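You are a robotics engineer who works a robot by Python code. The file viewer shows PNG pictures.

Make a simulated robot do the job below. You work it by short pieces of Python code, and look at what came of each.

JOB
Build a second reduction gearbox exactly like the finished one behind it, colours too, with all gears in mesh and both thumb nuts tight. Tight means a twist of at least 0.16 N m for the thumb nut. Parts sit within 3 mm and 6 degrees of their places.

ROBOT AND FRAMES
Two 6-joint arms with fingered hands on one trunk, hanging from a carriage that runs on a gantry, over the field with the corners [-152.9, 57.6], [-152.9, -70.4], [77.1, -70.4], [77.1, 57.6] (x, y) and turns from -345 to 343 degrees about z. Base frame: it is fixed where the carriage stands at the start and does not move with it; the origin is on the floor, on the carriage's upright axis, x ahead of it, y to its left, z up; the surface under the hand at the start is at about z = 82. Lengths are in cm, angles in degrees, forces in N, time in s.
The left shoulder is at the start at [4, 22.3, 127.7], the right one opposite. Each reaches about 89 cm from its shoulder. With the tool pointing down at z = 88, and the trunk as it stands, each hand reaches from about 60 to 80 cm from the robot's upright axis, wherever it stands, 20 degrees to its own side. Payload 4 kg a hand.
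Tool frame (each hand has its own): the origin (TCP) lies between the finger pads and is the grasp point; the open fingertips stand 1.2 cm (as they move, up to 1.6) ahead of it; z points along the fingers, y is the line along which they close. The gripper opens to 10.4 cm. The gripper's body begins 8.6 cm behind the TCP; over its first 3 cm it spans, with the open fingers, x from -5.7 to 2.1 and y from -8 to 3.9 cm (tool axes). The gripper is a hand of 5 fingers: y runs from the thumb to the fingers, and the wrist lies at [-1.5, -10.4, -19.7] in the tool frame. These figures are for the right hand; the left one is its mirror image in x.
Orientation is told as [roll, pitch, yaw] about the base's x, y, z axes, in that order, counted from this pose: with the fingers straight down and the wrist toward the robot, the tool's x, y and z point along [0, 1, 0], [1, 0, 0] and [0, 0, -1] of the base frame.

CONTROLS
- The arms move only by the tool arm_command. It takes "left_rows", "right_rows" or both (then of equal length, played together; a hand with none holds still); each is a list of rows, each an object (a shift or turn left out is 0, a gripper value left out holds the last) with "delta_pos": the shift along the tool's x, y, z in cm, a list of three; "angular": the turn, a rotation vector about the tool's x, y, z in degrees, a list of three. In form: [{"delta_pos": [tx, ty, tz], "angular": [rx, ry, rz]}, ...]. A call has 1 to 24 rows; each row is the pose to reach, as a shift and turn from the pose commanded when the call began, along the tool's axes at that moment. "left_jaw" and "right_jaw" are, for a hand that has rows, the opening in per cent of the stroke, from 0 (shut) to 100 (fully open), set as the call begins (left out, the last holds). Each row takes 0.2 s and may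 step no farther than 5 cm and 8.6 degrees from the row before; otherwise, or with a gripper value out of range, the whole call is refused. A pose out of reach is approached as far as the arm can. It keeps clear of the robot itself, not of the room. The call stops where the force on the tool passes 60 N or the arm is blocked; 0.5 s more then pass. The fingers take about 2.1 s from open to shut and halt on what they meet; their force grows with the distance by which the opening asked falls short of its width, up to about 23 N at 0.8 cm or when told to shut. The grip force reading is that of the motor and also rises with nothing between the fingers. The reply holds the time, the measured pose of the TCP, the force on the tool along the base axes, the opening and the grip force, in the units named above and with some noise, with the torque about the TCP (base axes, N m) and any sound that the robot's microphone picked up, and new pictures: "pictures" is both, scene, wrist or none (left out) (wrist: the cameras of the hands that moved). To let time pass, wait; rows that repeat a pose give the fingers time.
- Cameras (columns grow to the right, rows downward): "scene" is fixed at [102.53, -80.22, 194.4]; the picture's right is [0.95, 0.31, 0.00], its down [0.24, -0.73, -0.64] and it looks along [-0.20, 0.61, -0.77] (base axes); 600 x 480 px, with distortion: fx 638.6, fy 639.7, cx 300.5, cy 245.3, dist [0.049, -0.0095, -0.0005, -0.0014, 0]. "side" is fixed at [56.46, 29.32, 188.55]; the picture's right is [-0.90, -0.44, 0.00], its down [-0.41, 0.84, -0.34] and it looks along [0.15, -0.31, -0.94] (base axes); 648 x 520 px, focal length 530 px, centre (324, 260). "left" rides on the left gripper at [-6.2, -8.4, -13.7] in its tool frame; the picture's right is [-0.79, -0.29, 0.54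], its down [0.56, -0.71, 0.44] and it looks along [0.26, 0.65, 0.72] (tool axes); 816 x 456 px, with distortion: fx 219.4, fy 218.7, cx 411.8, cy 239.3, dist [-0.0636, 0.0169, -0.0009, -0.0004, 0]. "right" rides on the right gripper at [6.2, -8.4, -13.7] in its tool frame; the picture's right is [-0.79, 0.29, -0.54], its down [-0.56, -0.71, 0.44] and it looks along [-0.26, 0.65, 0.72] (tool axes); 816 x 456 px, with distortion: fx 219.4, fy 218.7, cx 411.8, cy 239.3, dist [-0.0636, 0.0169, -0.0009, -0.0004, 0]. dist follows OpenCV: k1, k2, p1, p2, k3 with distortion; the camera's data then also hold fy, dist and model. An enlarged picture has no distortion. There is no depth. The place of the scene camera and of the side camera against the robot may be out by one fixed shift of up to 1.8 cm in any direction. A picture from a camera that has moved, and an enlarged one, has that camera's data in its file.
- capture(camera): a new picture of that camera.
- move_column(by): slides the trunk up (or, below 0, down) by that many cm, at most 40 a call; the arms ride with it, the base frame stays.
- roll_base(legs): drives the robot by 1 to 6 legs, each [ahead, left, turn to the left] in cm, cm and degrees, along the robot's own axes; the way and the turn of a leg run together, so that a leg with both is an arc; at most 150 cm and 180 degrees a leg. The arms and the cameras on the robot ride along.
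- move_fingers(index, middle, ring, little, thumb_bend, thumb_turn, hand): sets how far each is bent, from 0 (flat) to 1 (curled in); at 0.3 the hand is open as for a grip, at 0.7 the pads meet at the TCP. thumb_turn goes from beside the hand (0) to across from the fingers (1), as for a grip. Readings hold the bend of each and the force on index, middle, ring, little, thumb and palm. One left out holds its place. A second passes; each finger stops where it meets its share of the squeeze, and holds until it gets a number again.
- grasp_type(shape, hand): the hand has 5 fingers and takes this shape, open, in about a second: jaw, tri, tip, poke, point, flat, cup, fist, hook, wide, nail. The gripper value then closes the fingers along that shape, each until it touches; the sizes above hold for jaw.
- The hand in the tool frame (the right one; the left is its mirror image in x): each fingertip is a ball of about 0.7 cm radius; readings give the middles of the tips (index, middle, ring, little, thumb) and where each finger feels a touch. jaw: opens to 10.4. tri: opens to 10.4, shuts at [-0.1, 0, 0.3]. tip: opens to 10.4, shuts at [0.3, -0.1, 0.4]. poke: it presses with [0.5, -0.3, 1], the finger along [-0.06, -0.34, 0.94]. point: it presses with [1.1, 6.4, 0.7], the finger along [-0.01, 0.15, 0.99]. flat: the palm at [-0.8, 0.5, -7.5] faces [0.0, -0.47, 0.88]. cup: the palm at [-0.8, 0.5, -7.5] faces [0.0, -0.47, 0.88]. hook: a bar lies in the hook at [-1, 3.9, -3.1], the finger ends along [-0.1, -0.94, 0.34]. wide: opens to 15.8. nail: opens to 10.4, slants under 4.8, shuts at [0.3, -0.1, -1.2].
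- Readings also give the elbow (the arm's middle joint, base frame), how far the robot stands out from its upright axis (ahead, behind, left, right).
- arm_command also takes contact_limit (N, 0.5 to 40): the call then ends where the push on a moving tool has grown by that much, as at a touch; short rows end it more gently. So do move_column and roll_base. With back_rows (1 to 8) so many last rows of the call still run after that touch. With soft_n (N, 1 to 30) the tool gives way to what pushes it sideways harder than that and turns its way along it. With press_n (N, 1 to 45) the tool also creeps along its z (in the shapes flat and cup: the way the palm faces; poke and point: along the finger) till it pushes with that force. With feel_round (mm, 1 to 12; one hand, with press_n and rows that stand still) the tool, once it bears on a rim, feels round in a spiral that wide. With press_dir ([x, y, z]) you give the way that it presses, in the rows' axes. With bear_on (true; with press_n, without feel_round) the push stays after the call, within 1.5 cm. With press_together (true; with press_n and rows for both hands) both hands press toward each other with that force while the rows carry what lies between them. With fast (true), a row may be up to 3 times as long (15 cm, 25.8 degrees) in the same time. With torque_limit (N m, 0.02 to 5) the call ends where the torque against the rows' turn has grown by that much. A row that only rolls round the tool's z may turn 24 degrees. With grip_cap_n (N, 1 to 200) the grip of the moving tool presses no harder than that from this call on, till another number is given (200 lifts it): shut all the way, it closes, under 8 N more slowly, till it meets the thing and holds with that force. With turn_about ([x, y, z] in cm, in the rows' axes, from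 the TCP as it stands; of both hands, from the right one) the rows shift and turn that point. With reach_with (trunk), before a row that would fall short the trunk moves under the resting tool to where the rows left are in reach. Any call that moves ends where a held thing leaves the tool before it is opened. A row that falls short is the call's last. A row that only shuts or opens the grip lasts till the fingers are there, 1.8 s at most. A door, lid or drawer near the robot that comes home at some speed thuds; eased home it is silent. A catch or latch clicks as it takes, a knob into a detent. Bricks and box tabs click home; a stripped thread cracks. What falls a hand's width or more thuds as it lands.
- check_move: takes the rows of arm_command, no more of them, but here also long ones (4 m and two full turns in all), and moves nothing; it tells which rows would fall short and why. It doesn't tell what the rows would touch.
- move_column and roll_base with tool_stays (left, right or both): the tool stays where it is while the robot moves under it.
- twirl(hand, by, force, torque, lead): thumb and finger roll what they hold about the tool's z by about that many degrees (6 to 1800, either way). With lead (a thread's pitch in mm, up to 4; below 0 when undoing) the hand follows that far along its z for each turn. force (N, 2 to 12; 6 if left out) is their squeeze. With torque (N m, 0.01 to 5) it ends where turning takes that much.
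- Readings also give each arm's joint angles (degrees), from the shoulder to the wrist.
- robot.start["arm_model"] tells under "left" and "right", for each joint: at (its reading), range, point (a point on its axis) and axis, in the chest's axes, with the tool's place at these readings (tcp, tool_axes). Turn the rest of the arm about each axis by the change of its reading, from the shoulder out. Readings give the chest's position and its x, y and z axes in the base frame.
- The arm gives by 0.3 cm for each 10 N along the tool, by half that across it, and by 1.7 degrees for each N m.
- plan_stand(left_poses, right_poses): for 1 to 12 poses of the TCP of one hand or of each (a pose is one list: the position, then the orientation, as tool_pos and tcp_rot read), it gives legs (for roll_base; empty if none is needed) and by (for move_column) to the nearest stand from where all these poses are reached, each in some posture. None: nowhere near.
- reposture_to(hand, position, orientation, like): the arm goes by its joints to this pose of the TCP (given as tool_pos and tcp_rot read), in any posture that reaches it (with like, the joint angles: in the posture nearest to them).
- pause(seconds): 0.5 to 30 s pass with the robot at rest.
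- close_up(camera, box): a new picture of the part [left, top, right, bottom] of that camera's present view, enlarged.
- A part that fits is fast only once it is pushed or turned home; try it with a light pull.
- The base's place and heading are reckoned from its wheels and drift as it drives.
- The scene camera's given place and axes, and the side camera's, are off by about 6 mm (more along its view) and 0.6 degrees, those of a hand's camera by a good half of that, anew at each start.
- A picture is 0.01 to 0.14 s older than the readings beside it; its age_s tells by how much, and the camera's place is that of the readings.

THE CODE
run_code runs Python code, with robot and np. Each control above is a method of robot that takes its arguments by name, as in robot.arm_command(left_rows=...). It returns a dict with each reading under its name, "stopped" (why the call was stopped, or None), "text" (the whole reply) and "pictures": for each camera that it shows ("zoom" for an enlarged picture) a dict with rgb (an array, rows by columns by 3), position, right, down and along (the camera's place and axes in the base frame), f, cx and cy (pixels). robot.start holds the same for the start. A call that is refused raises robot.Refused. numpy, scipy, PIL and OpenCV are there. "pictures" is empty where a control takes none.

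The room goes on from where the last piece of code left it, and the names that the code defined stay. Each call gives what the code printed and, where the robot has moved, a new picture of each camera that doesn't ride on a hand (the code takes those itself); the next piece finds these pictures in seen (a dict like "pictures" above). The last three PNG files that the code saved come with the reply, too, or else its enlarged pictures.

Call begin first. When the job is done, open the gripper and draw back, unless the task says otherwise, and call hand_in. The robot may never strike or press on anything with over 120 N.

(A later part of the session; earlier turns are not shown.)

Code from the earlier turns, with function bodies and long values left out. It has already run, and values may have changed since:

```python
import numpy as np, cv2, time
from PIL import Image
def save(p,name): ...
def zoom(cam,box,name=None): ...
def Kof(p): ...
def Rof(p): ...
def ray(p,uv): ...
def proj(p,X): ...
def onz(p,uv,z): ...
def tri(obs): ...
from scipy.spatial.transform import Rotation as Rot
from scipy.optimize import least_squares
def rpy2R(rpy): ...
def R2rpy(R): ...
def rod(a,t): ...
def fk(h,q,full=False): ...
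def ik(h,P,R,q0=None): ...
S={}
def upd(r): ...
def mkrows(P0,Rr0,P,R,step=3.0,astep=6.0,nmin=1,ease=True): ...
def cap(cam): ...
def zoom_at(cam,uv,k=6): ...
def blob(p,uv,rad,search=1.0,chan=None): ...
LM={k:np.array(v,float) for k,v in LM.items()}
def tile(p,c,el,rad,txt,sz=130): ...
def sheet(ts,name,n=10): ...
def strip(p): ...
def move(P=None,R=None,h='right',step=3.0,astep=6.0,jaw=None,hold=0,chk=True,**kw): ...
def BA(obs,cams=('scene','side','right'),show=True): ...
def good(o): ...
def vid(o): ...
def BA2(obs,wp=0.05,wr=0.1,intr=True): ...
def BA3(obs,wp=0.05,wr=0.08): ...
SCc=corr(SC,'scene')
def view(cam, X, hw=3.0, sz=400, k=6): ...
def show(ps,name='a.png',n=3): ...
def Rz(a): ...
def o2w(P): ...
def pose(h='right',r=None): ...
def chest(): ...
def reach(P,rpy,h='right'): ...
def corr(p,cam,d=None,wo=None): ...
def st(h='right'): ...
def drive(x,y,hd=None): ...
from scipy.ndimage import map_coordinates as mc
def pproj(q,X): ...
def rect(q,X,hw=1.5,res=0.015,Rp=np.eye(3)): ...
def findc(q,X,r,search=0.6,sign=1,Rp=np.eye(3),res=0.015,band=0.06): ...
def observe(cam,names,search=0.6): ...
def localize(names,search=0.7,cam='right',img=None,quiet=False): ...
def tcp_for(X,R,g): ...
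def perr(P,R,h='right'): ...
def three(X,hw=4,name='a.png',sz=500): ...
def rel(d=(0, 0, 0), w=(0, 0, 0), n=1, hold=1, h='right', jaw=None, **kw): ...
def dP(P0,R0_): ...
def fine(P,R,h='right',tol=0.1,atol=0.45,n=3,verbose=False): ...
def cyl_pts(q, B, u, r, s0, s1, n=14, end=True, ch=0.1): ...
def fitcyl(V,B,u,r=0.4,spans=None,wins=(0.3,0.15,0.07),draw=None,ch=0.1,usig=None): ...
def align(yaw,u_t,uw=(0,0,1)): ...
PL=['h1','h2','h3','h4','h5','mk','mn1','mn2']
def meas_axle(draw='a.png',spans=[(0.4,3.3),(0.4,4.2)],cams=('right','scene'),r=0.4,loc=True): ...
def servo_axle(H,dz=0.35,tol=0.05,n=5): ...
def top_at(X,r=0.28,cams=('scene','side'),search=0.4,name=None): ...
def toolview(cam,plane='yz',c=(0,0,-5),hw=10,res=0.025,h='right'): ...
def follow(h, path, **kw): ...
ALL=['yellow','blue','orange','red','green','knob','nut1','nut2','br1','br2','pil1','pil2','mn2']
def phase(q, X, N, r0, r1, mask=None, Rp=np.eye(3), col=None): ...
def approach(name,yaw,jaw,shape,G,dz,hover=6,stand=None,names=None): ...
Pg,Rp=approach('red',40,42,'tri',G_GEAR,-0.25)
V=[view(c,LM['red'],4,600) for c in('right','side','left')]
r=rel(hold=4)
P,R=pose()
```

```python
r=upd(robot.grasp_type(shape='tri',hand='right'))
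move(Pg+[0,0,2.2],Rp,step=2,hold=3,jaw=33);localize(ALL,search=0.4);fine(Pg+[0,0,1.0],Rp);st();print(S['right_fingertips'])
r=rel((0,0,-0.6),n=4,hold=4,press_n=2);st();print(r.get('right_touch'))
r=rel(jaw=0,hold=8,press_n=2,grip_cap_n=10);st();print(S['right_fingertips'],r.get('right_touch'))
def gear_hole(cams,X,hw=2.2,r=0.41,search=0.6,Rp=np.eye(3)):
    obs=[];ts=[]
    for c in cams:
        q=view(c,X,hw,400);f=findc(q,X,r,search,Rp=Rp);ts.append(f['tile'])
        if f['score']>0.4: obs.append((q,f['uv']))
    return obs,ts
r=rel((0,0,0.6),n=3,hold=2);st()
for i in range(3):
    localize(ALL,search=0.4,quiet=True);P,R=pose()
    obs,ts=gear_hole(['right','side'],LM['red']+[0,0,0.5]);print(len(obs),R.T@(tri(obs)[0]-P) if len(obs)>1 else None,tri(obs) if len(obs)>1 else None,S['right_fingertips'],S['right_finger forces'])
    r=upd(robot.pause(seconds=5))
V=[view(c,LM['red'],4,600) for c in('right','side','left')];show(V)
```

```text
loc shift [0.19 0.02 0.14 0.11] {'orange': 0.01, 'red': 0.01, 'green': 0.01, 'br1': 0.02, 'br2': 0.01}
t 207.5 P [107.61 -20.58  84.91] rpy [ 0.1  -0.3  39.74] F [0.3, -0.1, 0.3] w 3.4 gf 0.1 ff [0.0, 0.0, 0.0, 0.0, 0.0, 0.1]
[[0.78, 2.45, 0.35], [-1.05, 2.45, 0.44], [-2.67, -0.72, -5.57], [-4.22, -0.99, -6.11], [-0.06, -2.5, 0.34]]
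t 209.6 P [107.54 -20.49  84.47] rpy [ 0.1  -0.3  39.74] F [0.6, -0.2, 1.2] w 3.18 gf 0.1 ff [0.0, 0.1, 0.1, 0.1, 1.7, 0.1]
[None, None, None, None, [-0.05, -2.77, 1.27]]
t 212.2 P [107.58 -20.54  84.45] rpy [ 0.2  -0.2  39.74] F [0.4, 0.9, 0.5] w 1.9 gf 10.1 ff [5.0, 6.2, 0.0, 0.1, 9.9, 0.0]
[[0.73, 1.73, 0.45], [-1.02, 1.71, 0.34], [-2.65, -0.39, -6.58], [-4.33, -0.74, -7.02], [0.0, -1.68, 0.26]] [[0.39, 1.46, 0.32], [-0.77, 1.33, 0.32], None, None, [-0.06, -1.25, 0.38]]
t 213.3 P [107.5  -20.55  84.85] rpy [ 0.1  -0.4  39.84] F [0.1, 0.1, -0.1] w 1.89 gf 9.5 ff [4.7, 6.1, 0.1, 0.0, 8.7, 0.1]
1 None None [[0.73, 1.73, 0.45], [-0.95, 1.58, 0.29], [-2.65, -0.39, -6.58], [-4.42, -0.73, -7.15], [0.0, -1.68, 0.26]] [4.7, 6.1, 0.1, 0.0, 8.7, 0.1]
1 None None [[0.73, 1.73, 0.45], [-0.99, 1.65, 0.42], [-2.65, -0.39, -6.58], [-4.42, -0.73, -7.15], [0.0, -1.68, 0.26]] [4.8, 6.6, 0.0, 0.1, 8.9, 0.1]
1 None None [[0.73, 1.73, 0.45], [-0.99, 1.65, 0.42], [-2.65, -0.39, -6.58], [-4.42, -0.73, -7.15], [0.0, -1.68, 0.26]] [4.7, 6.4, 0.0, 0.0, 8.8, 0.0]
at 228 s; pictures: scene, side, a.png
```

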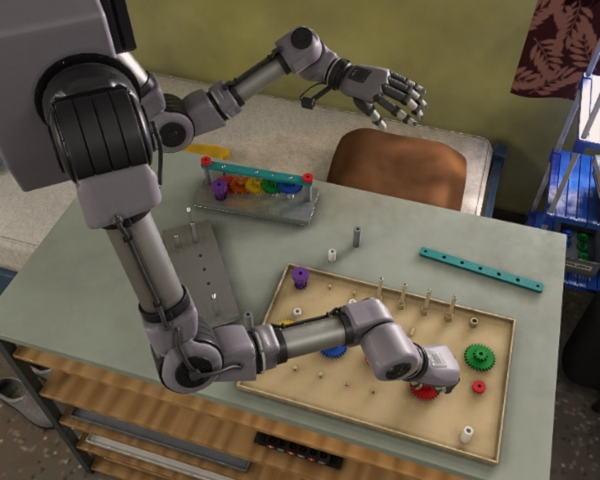

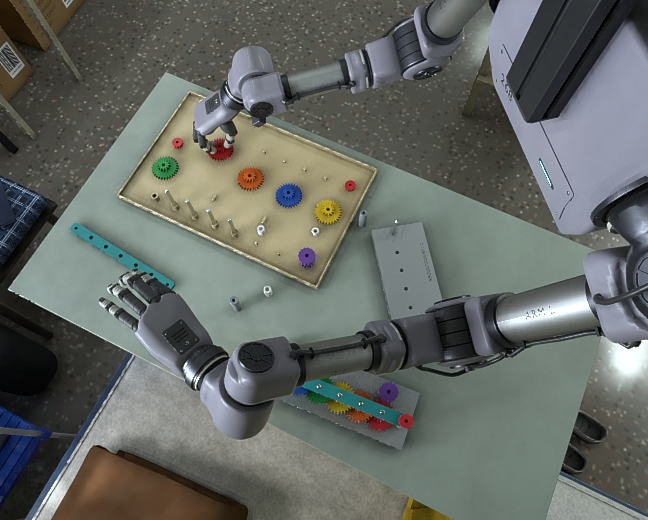

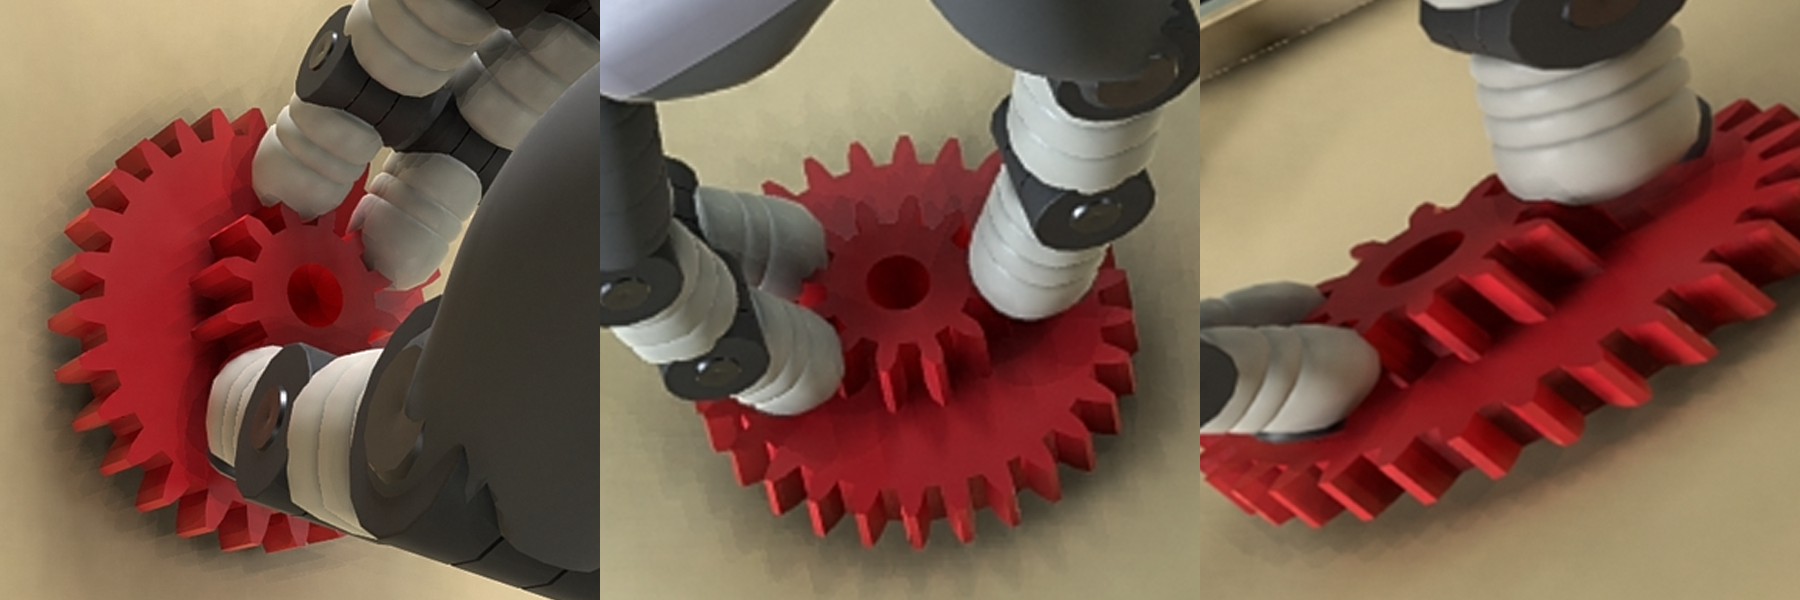

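```python
print([k for k in S if not k.startswith('left_') and not k.startswith('right_')])
print({k:S[k] for k in S if 'sound' in k or 'hear' in k})
print(S['text'][-500:])
X=onz(SCc,(468,430),85.62);print(X)
a=robot.start['pictures']['scene']['rgb'].astype(int);b=cap('scene')['rgb'].astype(int)
Image.fromarray(np.clip(np.abs(a-b)*3,0,255).astype(np.uint8)).resize((1200,960)).save('b.png')
show([view('scene',X+[-4,0,-2],10,700),view('right',X+[-4,0,-2],10,700)])
```

```text
['stopped', 'text', 'time', 'trunk travel left (down, up)', 'robot x, y, heading', 'stands out', 'chest position', 'chest axes', "left joints allow a turn about the tool's z of", "right joints allow a turn about the tool's z of", 'right hand out of reach, approached as far as the arm can', 'stopped in row 9 (right hand)']
{}
 1.65, 0.42], [-2.65, -0.39, -6.58], [-4.42, -0.73, -7.15], [-0.01, -1.77, 0.3]]
right_touch: [[0.39, 1.38, 0.47], [-0.69, 1.27, 0.38], -, -, [0.02, -1.31, 0.51]]
right_joint angles: [-1.8, 20.1, 0.0, 84.4, 21.8, -45.5, -2.2]
right_elbow: [71.6, -41.3, 111.36]
trunk travel left (down, up): [-61.0, 19.0]
robot x, y, heading: [44.88, -19.13, 40.2]
stands out: [65.6, 9.4, 28.6, 47.2]
chest position: [45.12, -19.21, 143.71]
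chest axes: [[0.7636, 0.6456, 0.0], [-0.6456, 0.7636, 0.0], [0.0, 0.0, 1.0]]
[116.33 -28.32  85.62]
at 228 s; pictures: b.png, a.png
```

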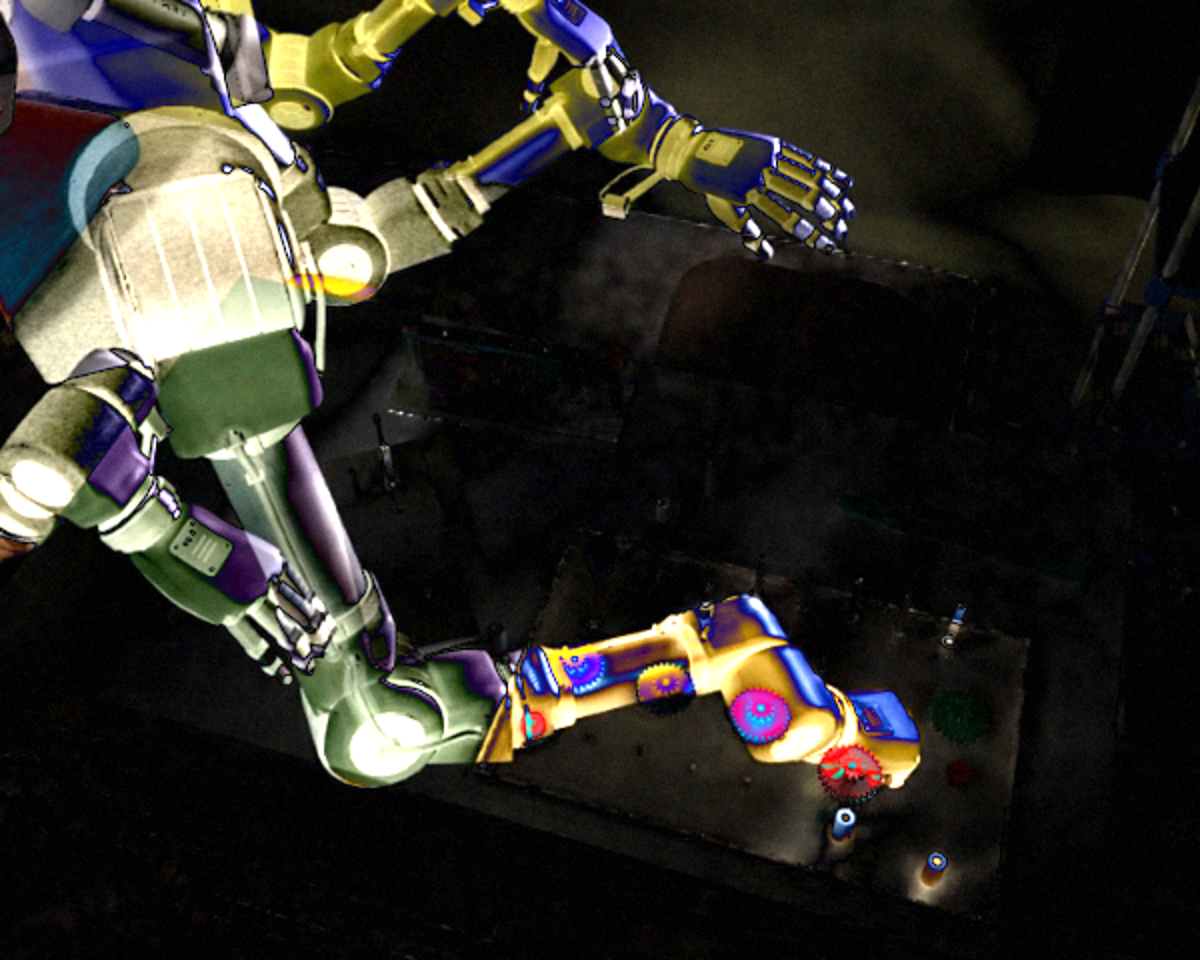

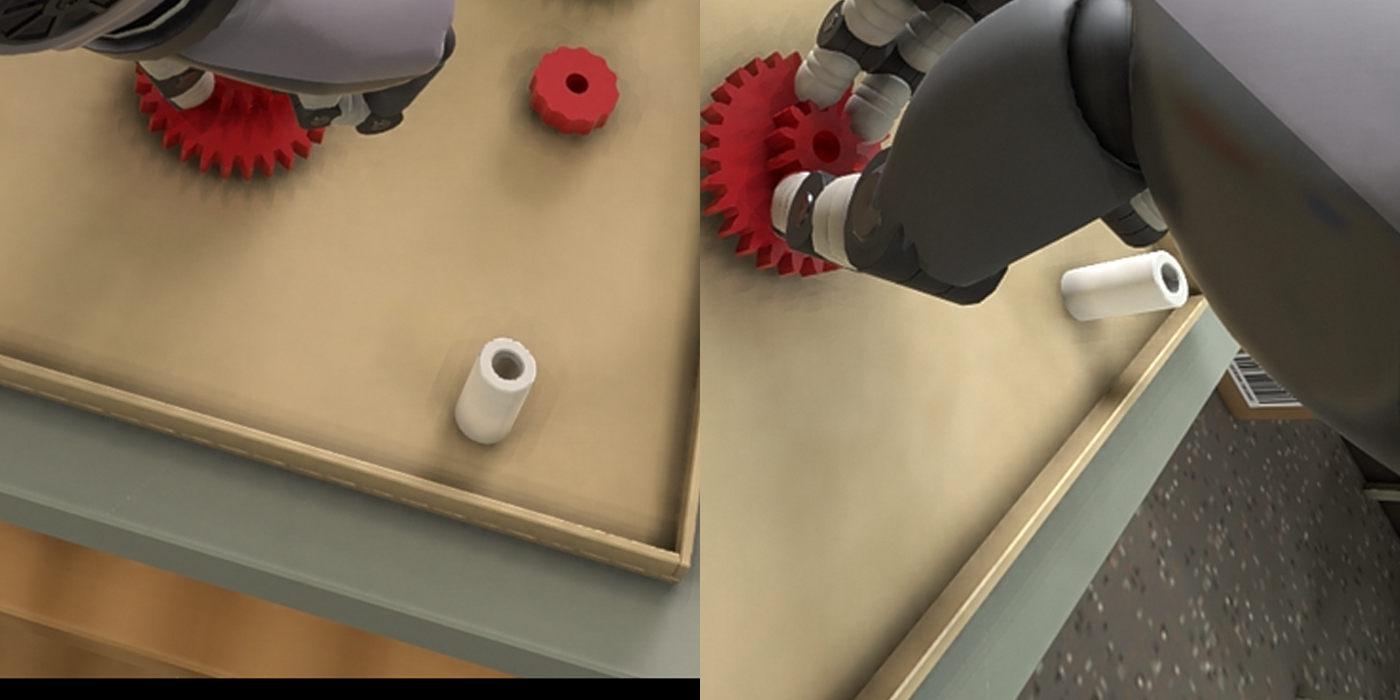

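```python
LOG=[]
def upd(r):
    for k in list(S):
        if 'touch' in k or 'mean force' in k: S.pop(k)
    S.update({k:v for k,v in r.items() if k!='pictures'});LOG.append(r['text'])
    if r.get('stopped'): print('STOPPED:',r['stopped'][:110])
    for l in r['text'].split('\n'):
        if not(l.startswith(('left_','right_','time','trunk travel','robot x','stands out','chest ','stopped')) or 'joints allow' in l): print('  >>',l[:250])
    return r
LM['s4']=np.array([116.33,-28.32,85.62])
qs=[view(c,LM['green']-[0,0,1],4,900) for c in('side','scene','right')]
ims=[]
for z in (82.8,82.9):
    for q in qs:
        im=rect(q,[*LM['green'][:2],z],3.3,0.012);n=im.shape[0]//2
        for rr in (3.0,2.55): cv2.circle(im,(n,n),int(rr/0.012),(255,0,255),1)
        ims.append(im)
show(ims,'a.png',3)
```

```text
at 228 s; pictures: a.png
```

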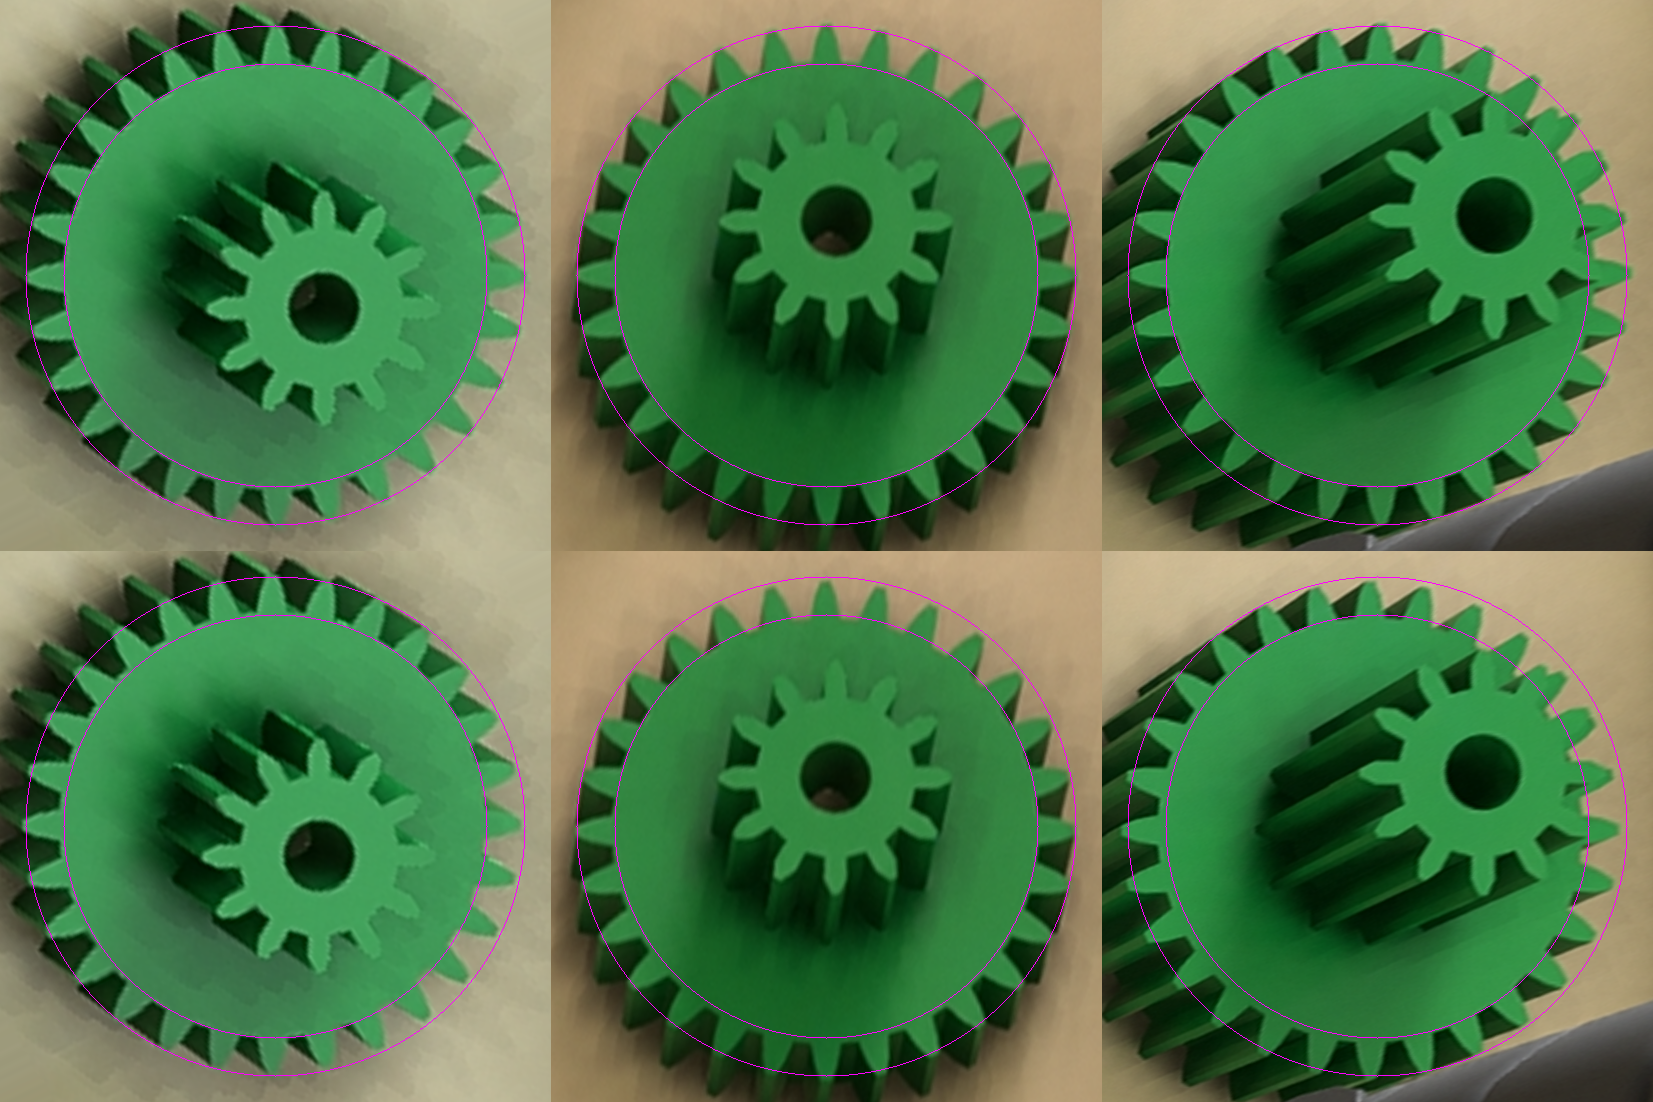

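```python
def teeth(N,prof,z,rroot,rtip):
    X=[];Nn=[]
    for k in range(N):
        a=2*np.pi*k/N;er=np.array([np.cos(a),np.sin(a),0]);et=np.array([-np.sin(a),np.cos(a),0])
        for r_,hw,sl in prof:
            for sg in(1,-1):
                X.append(er*r_+sg*hw*et+[0,0,z]);n=sg*et+sl*er;Nn.append(n/np.linalg.norm(n))
        X.append(er*rtip+[0,0,z]);Nn.append(er)
        a+=np.pi/N;er=np.array([np.cos(a),np.sin(a),0]);X.append(er*rroot+[0,0,z]);Nn.append(er)
    return np.array(X),np.array(Nn)
def circ(r_,z,n,sg):
    a=np.linspace(0,2*np.pi,n,endpoint=False);e=np.c_[np.cos(a),np.sin(a),0*a];return e*r_+[0,0,z],sg*e
WH=teeth(28,[(2.66,0.155,0.1),(2.87,0.105,0.38)],-1.0,2.55,2.99)
PI=teeth(12,[(1.08,0.125,0.0),(1.28,0.095,0.42)],0,0.95,1.39)
HO=circ(0.415,0,24,-1)
GEARM=(np.vstack([WH[0],PI[0],HO[0]]),np.vstack([WH[1],PI[1],HO[1]]))
HUE=dict(red=178,orange=10,yellow=24,green=66,blue=110,knob=137,teal=89)
def colmask(im,col):
    h=cv2.cvtColor(im,cv2.COLOR_RGB2HSV).astype(int);dh=np.abs((h[...,0]-HUE[col]+90)%180-90)
    return (dh<(10 if col not in('orange','yellow') else 7))&(h[...,1]>(135 if col in('orange','yellow') else 85))
def fitmodel(V,Cc,Rg,col,M=GEARM,wins=(0.2,0.12,0.06),draw=None,occl=True,psig=1.0,rsig=10.,fixtilt=False):
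    Cc=np.array(Cc,float);G=[cv2.GaussianBlur(q['rgb'].astype(np.float32),(0,0),1.0) for q in V]
    MK=[cv2.GaussianBlur(colmask(q['rgb'],col).astype(np.float32),(0,0),1.5) for q in V]
    def mk(x): return Cc+x[:3],Rot.from_rotvec(x[3:],degrees=True).as_matrix()@Rg
    x=np.zeros(6)
    for win in wins:
        c,R_=mk(x);X=M[0]@R_.T+c;N=M[1]@R_.T;Tn=np.cross(R_[:,2],N);obs=[]
        for q,g,mkk in zip(V,G,MK):
            uv=pproj(q,X);t=pproj(q,X+0.01*Tn)-uv;t/=np.linalg.norm(t,axis=1)[:,None];n2=pproj(q,X+0.01*N)-uv
            nv=n2-t*np.sum(t*n2,1)[:,None];sc=np.linalg.norm(nv,axis=1)/0.01;nv/=np.linalg.norm(nv,axis=1)[:,None]
            ppc=q['f']/((c-q['position'])@q['along'])
            ui=pproj(q,X-0.07*N);ok=mc(mkk,[ui[:,1],ui[:,0]],order=1)>(0.3 if win>0.1 else 0.6)
            if occl:
                cl=(q['position']-c)@R_;d=cl-M[0];d/=d[:,2:3]
                for hh in(0.3,0.65,1.0): ok&=~((M[0][:,2]<-0.5)&(np.hypot(*(M[0]+d*hh)[:,:2].T)<1.5))
            ts=np.linspace(-win,win,41);tt=ts[None,:]*np.maximum(sc,0.5*ppc)[:,None]
            xs=uv[:,0,None]+nv[:,0,None]*tt;ys=uv[:,1,None]+nv[:,1,None]*tt
            pr=np.stack([mc(g[...,k],[ys,xs],order=1,mode='nearest') for k in range(3)],-1)
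            dv=np.linalg.norm(np.gradient(pr,axis=1),axis=2)/np.abs(tt[:,1:2]-tt[:,:1]);k=(dv*np.exp(-0.5*(ts/win)**2)).argmax(1);i=np.arange(len(X))
            w=np.clip(dv[i,k]/6,0,1)*ok*(k>0)*(k<40)
            obs.append((uv+nv*tt[i,k][:,None],nv,ppc,w))
        def res(x):
            c,R_=mk(x);X=M[0]@R_.T+c
            return np.concatenate([(np.sum((pproj(q,X)-pt)*nv,1)/ppc/0.015*w)[w>0.15] for q,(pt,nv,ppc,w) in zip(V,obs)]+[x[:3]/psig,x[3:]/np.array([0.01,0.01,rsig] if fixtilt else [rsig]*3)])
        s=least_squares(res,x,loss='cauchy',f_scale=3 if win>0.1 else 1.2);x=s.x
    c,R_=mk(x);inl=float(np.mean(np.abs(s.fun[:-6])<2));nin=int(np.sum(np.abs(s.fun[:-6])<2))
    if draw:
        ims=[]
        for q,o in zip(V,obs):
            im=q['rgb'].copy()
            for a,w in zip(pproj(q,M[0]@R_.T+c),o[3]):
                if w>0.15: cv2.circle(im,(int(a[0]*16),int(a[1]*16)),20,(0,255,255),-1,cv2.LINE_AA,4)
            ims.append(im)
        show(ims,draw)
    return c,R_,inl,nin
def fitgear(V,Cc,Rg,col,dth=(0,),**kw):
    draw=kw.pop('draw',None);rs=[fitmodel(V,Cc,Rg@Rz(a),col,**kw) for a in dth];b=max(rs,key=lambda r:r[3])
    kw['wins']=(0.1,0.06)
    return fitmodel(V,b[0],b[1],col,draw=draw,**kw)
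def ginfo(c,Rg): return 'c %s tilt %s th %.2f'%(c,np.degrees(Rg[:2,2]),np.degrees(np.arctan2(Rg[1,0],Rg[0,0])))
for Vs in ([qs[0],qs[1]],[qs[2]],qs):
    c,Rg,inl,nin=fitgear(Vs,LM['green']+[0.05,0.05,0],Rz(2),'green');print(ginfo(c,Rg),inl,nin)
r=rel((0,0,1.5),n=4,hold=2);localize(ALL,search=0.4);P,R=pose();st()
V=[view(c,P+[0,0,-1],4,600) for c in('right','side','scene')]
f=findc(V[0],P+R@[-0.08,0.06,0.55],0.41,0.6);print(f['P'],f['score'])
c,Rg,inl,nin=fitgear(V,f['P'],np.eye(3),'red',dth=np.arange(-44,45,3.2),draw='a.png');print(ginfo(c,Rg),inl,nin,R.T@(c-P))
```

```text
c [116.69 -11.03  83.82] tilt [-0.11 -0.02] th 0.06 0.9829545454545454 519
c [116.65 -11.05  83.86] tilt [-0.11 -0.04] th 0.08 0.9789915966386554 233
c [116.69 -11.03  83.83] tilt [-0.13 -0.03] th 0.06 0.9830065359477124 752
loc shift [ 0.04  0.07 -0.1  -0.01] {'orange': 0.01, 'green': 0.02, 'br1': 0.01, 'br2': 0.01}
t 229.6 P [107.52 -20.58  86.36] rpy [ 0.1 -0.4 39.8] F [-1.1, 0.1, -0.9] w 1.79 gf 10.3 ff [5.0, 6.0, 0.0, 0.1, 8.2, 0.0]
[107.38 -20.44  85.81] 0.3406345844268799
c [107.54 -20.48  85.61] tilt [-0.46  2.16] th -36.38 0.8125 286 [0.07 0.07 0.75]
at 230 s; pictures: scene, side, a.png
```

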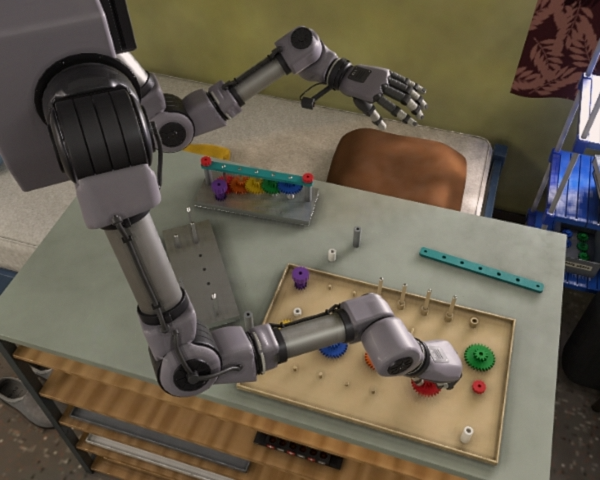

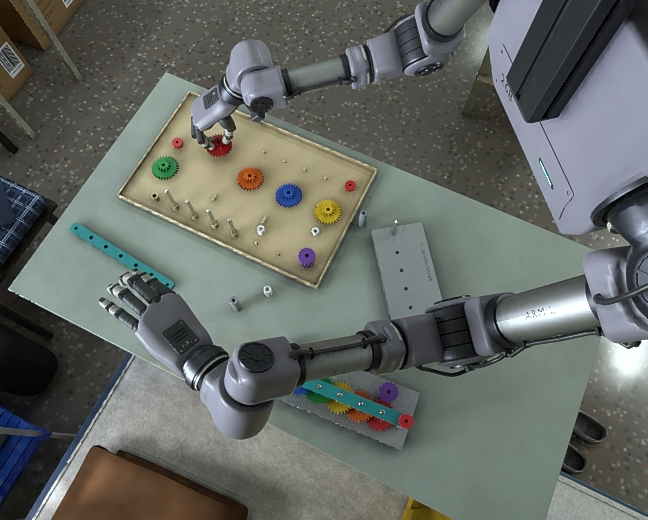

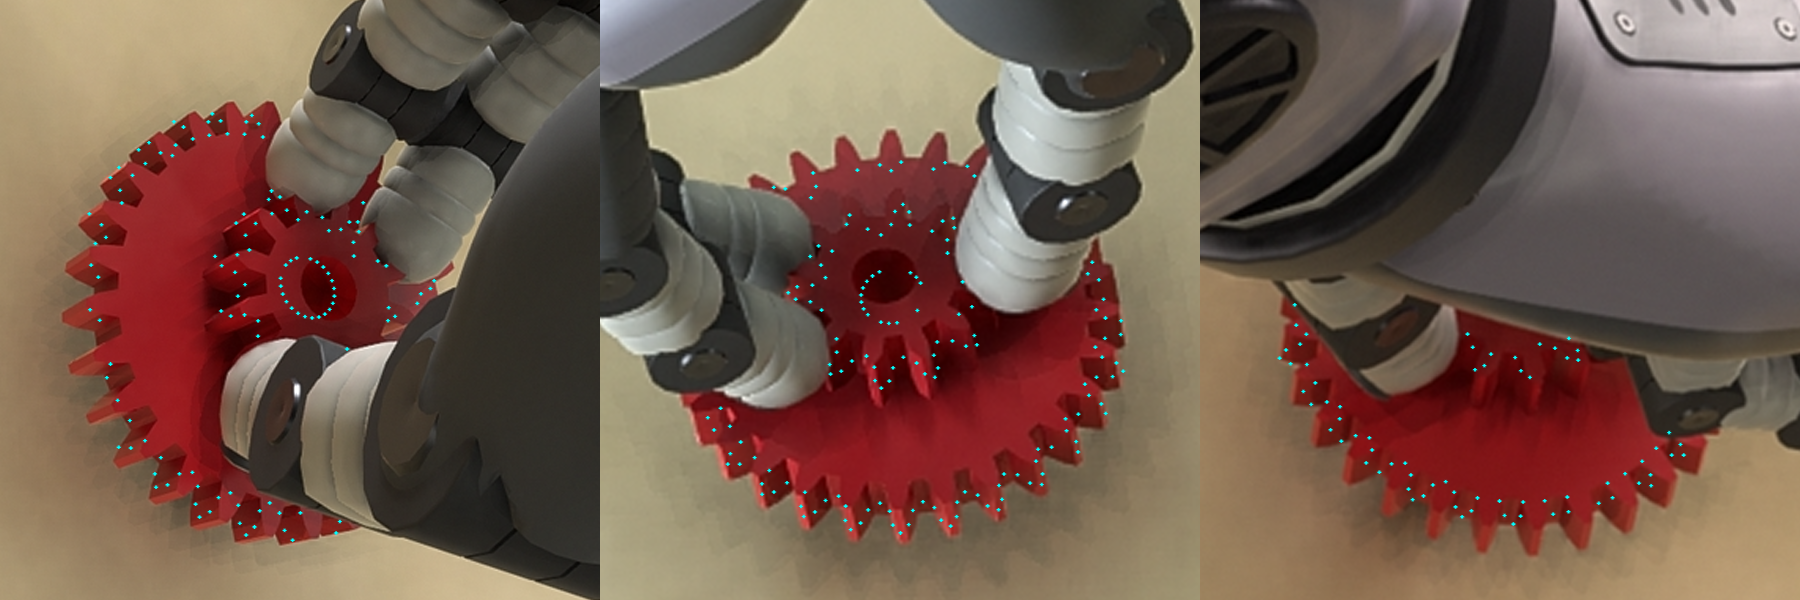

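```python
def edgemaps(V,col):
    E=[]
    for q in V:
        g=cv2.GaussianBlur(q['rgb'].astype(np.float32),(0,0),2.0);gx=cv2.Sobel(g,cv2.CV_32F,1,0)/8;gy=cv2.Sobel(g,cv2.CV_32F,0,1)/8
        a=(gx*gx).sum(2);b=(gy*gy).sum(2);c=(gx*gy).sum(2);m=a+b+3.0
        mk=cv2.GaussianBlur(colmask(q['rgb'],col).astype(np.float32),(0,0),3)>0.15
        E.append([cv2.GaussianBlur(x*mk,(0,0),1.5) for x in((a-b)/m,2*c/m)])
    return E
def mscore(V,E,c,R_,M=GEARM):
    X=M[0]@R_.T+c;Tn=np.cross(R_[:,2],M[1]@R_.T);s=0
    for q,(e1,e2) in zip(V,E):
        uv=pproj(q,X);t=pproj(q,X+0.01*Tn)-uv;t/=np.linalg.norm(t,axis=1)[:,None]
        i=np.clip(uv.round().astype(int),0,e1.shape[0]-1)
        s+=np.sum(-e1[i[:,1],i[:,0]]*(t[:,0]**2-t[:,1]**2)-e2[i[:,1],i[:,0]]*2*t[:,0]*t[:,1])
    return s
def searchgear(V,c0,R0_,col,dc=0.35,dth=45,dt=3,n=6000,draw=None,M=GEARM,**kw):
    E=edgemaps(V,col);rng=np.random.default_rng(1);sg=np.array([dc,dc,dc,dt,dt,dth])
    def mk(x): return np.array(c0)+x[:3],Rot.from_rotvec([x[3],x[4],0],degrees=True).as_matrix()@R0_@Rz(x[5])
    xs=rng.uniform(-1,1,(n,6))*sg;xs[0]=0;sc=np.array([mscore(V,E,*mk(x),M) for x in xs])
    for it,s_ in enumerate([1,0.6,0.35]):
        top=xs[np.argsort(-sc)[:25]];new=(top[:,None,:]+rng.normal(size=(25,40,6))*np.minimum(sg,[.07,.07,.07,1.2,1.2,1.5])*s_).reshape(-1,6)
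        xs=np.vstack([top,new]);sc=np.array([mscore(V,E,*mk(x),M) for x in xs])
    c,R_=mk(xs[sc.argmax()]);c,R_,inl,nin=fitmodel(V,c,R_,col,M=M,wins=(0.1,0.07,0.05),**kw)
    best=(mscore(V,E,c,R_,M),c,R_)
    if dth>20 and M is GEARM:
        for k in range(1,7):
            R2=R_@Rz(k*360/28);s=mscore(V,E,c,R2,M)
            if s>best[0]: best=(s,c,R2)
    c,R_,inl,nin=fitmodel(V,best[1],best[2],col,M=M,wins=(0.07,0.05),draw=draw,**kw)
    return c,R_,inl,mscore(V,E,c,R_,M)
t0=time.time();c,Rg,inl,sc=searchgear(V,P+R@[-0.08,0.06,0.4],np.eye(3),'red',draw='a.png');print(ginfo(c,Rg),inl,sc,R.T@(c-P),time.time()-t0)
c1,Rg1,inl,nin=fitmodel(V[:1],c,Rg,'red',wins=(0.07,0.05));print(ginfo(c1,Rg1),inl,nin)
```

```text
c [107.68 -20.6   85.82] tilt [-2.61 -2.23] th -7.73 0.9721577726218097 273.599114270965 [-0.12  0.1   0.53] 11.915204048156738
c [107.63 -20.61  85.89] tilt [-2.61 -2.25] th -7.74 0.9738562091503268 149
at 230 s; pictures: a.png
```

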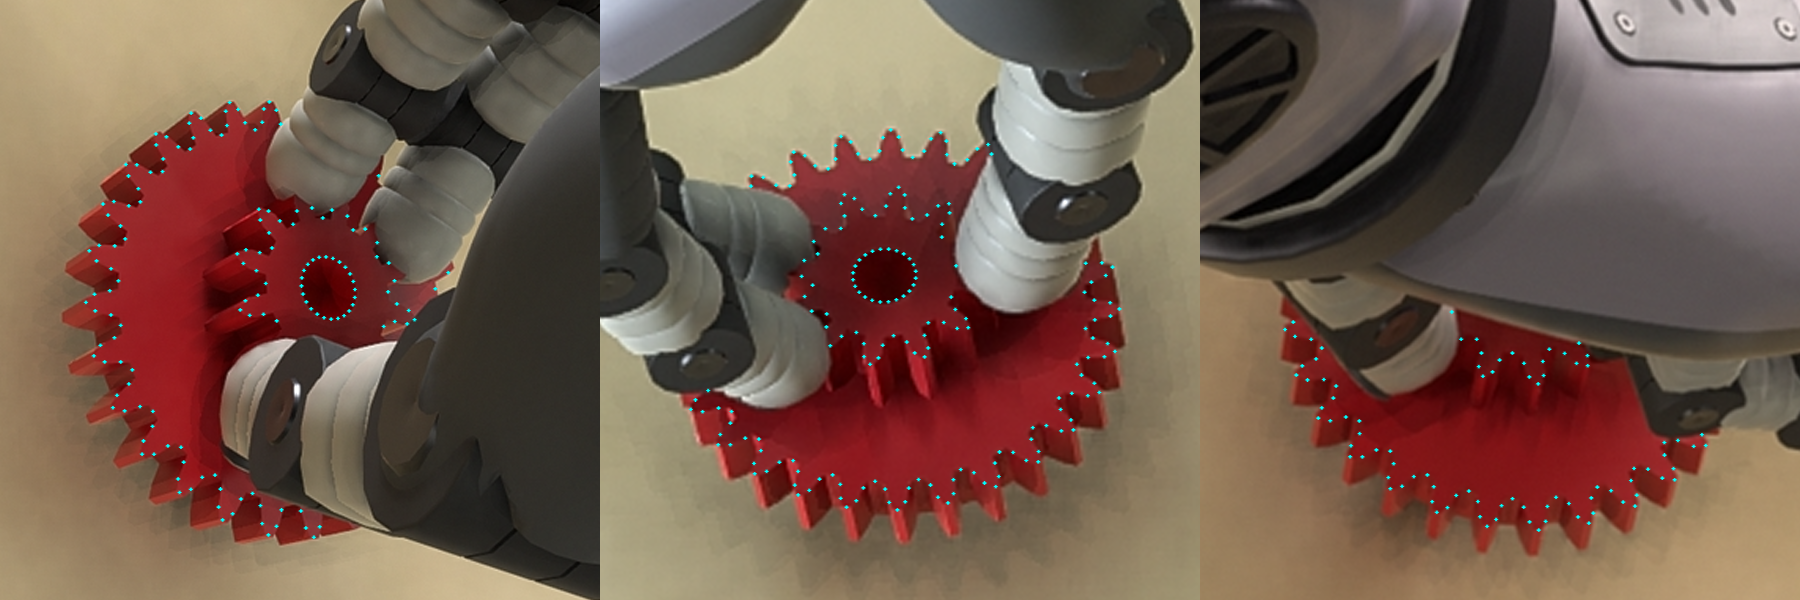

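```python
HELD=dict(c=R.T@(c-P),R=R.T@Rg,col='red')
def meas_gear(cams=('right','side','scene'),draw='a.png',loc=PL,wide=False,M=GEARM,hw=4,**kw):
    if loc: localize(loc,quiet=True,search=0.4)
    P,R=pose();c0=P+R@HELD['c'];V=[view(k,c0-[0,0,0.6],hw,600) for k in cams]
    if wide: c,Rg,inl,sc=searchgear(V,c0,R@HELD['R'],HELD['col'],draw=draw,M=M,**kw)
    else: c,Rg,inl,sc=searchgear(V,c0,R@HELD['R'],HELD['col'],dc=0.15,dth=3,dt=2,n=500,draw=draw,M=M,**kw)
    HELD.update(c=R.T@(c-P),R=R.T@Rg)
    print(ginfo(c,Rg),'inl %.2f sc %d'%(inl,sc),'tool',HELD['c'],np.degrees(HELD['R'][:2,2]))
    return c,Rg
for i in range(2):
    r=upd(robot.pause(seconds=5));c,Rg=meas_gear(loc=ALL)
st()
```

```text
c [107.67 -20.59  85.8 ] tilt [-2.6  -2.22] th -7.74 inl 0.97 sc 278 tool [-0.12  0.11  0.53] [ 0.06 -3.01]
c [107.43 -20.67  85.59] tilt [ 0.96 -1.08] th -9.55 inl 0.88 sc 20 tool [-0.03 -0.15  0.74] [-1.34  0.45]
t 239.6 P [107.52 -20.55  86.33] rpy [ 0.1 -0.4 39.8] F [-0.3, -0.8, 0.2] w 0.02 gf 10.1 ff [0.0, 0.1, 0.1, 0.0, 0.1, 0.0]
at 240 s; pictures: scene, side, a.png
```

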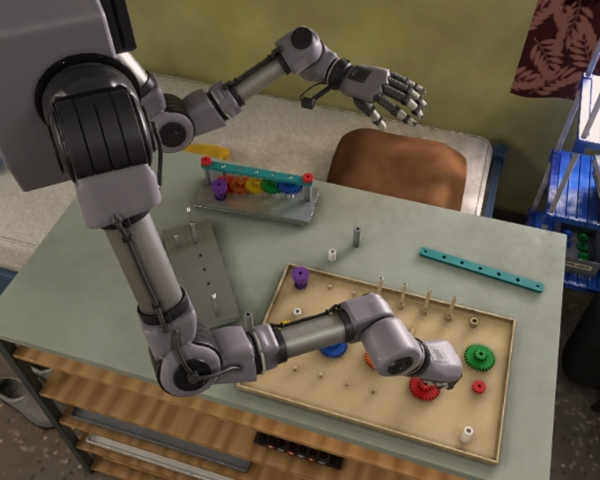

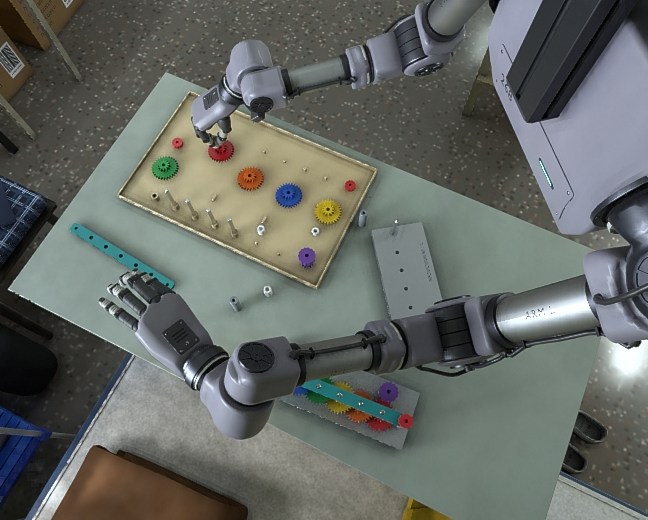

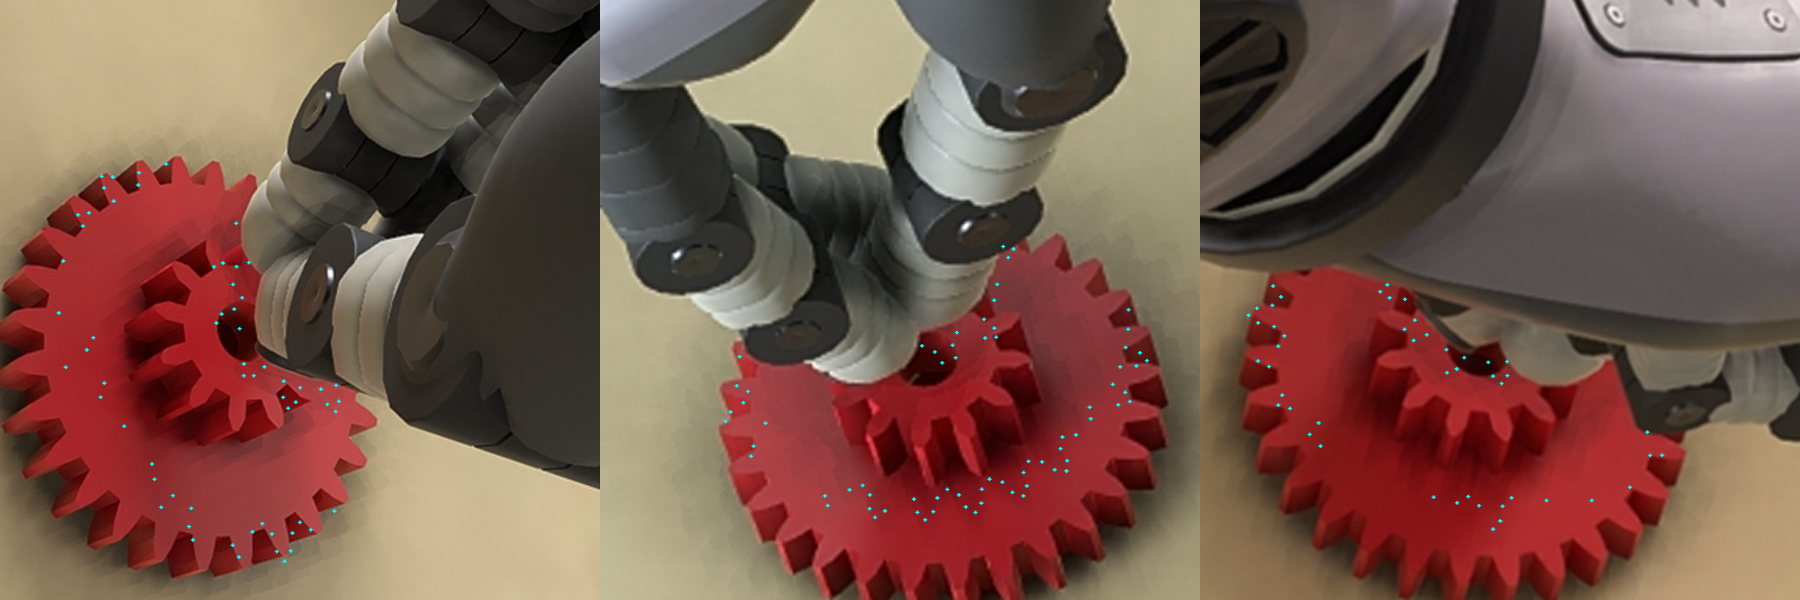

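```python
r=rel((0,0,4),n=3,hold=1)
r=upd(robot.grasp_type(shape='nail',hand='right'));r=rel(jaw=36,hold=8)
def find_gear(col,cams=('right','side','scene'),dc=0.5,draw='a.png'):
    V=[view(k,LM[col]-[0,0,0.6],4.2,600) for k in cams]
    f=findc(V[0],LM[col],0.41,1.2);print('hole',f['P'],round(f['score'],2))
    c,Rg,inl,sc=searchgear(V,f['P'] if f['score']>0.5 else LM[col],np.eye(3),col,dc=0.06 if f['score']>0.5 else dc,dt=0.5,n=1500 if f['score']>0.5 else 6000,draw=draw)
    print(ginfo(c,Rg),'inl %.2f sc %d'%(inl,sc));return c,Rg
localize([n for n in ALL if n!='red'],search=0.4)
c,Rg=find_gear('red');LM['red']=np.array([c[0],c[1],83.82]);print(S['right_fingertips'])
```

```text
STOPPED: stopped in row 1 (right hand): the held thing left the tool; the commanded pose is now the measured one
loc shift [-0.01 -0.02  0.   -0.  ] {'orange': 0.01, 'green': 0.02, 'br1': 0.01, 'br2': 0.01}
hole [107.6  -20.59  83.82] 0.88
c [107.59 -20.58  83.83] tilt [-0.21  0.03] th -3.64 inl 0.97 sc 485
[[0.81, 2.46, -1.05], [-1.01, -0.39, -4.66], [-2.62, -0.77, -5.45], [-4.17, -1.03, -6.08], [-0.02, -2.51, -1.31]]
at 244 s; pictures: scene, side, a.png
```

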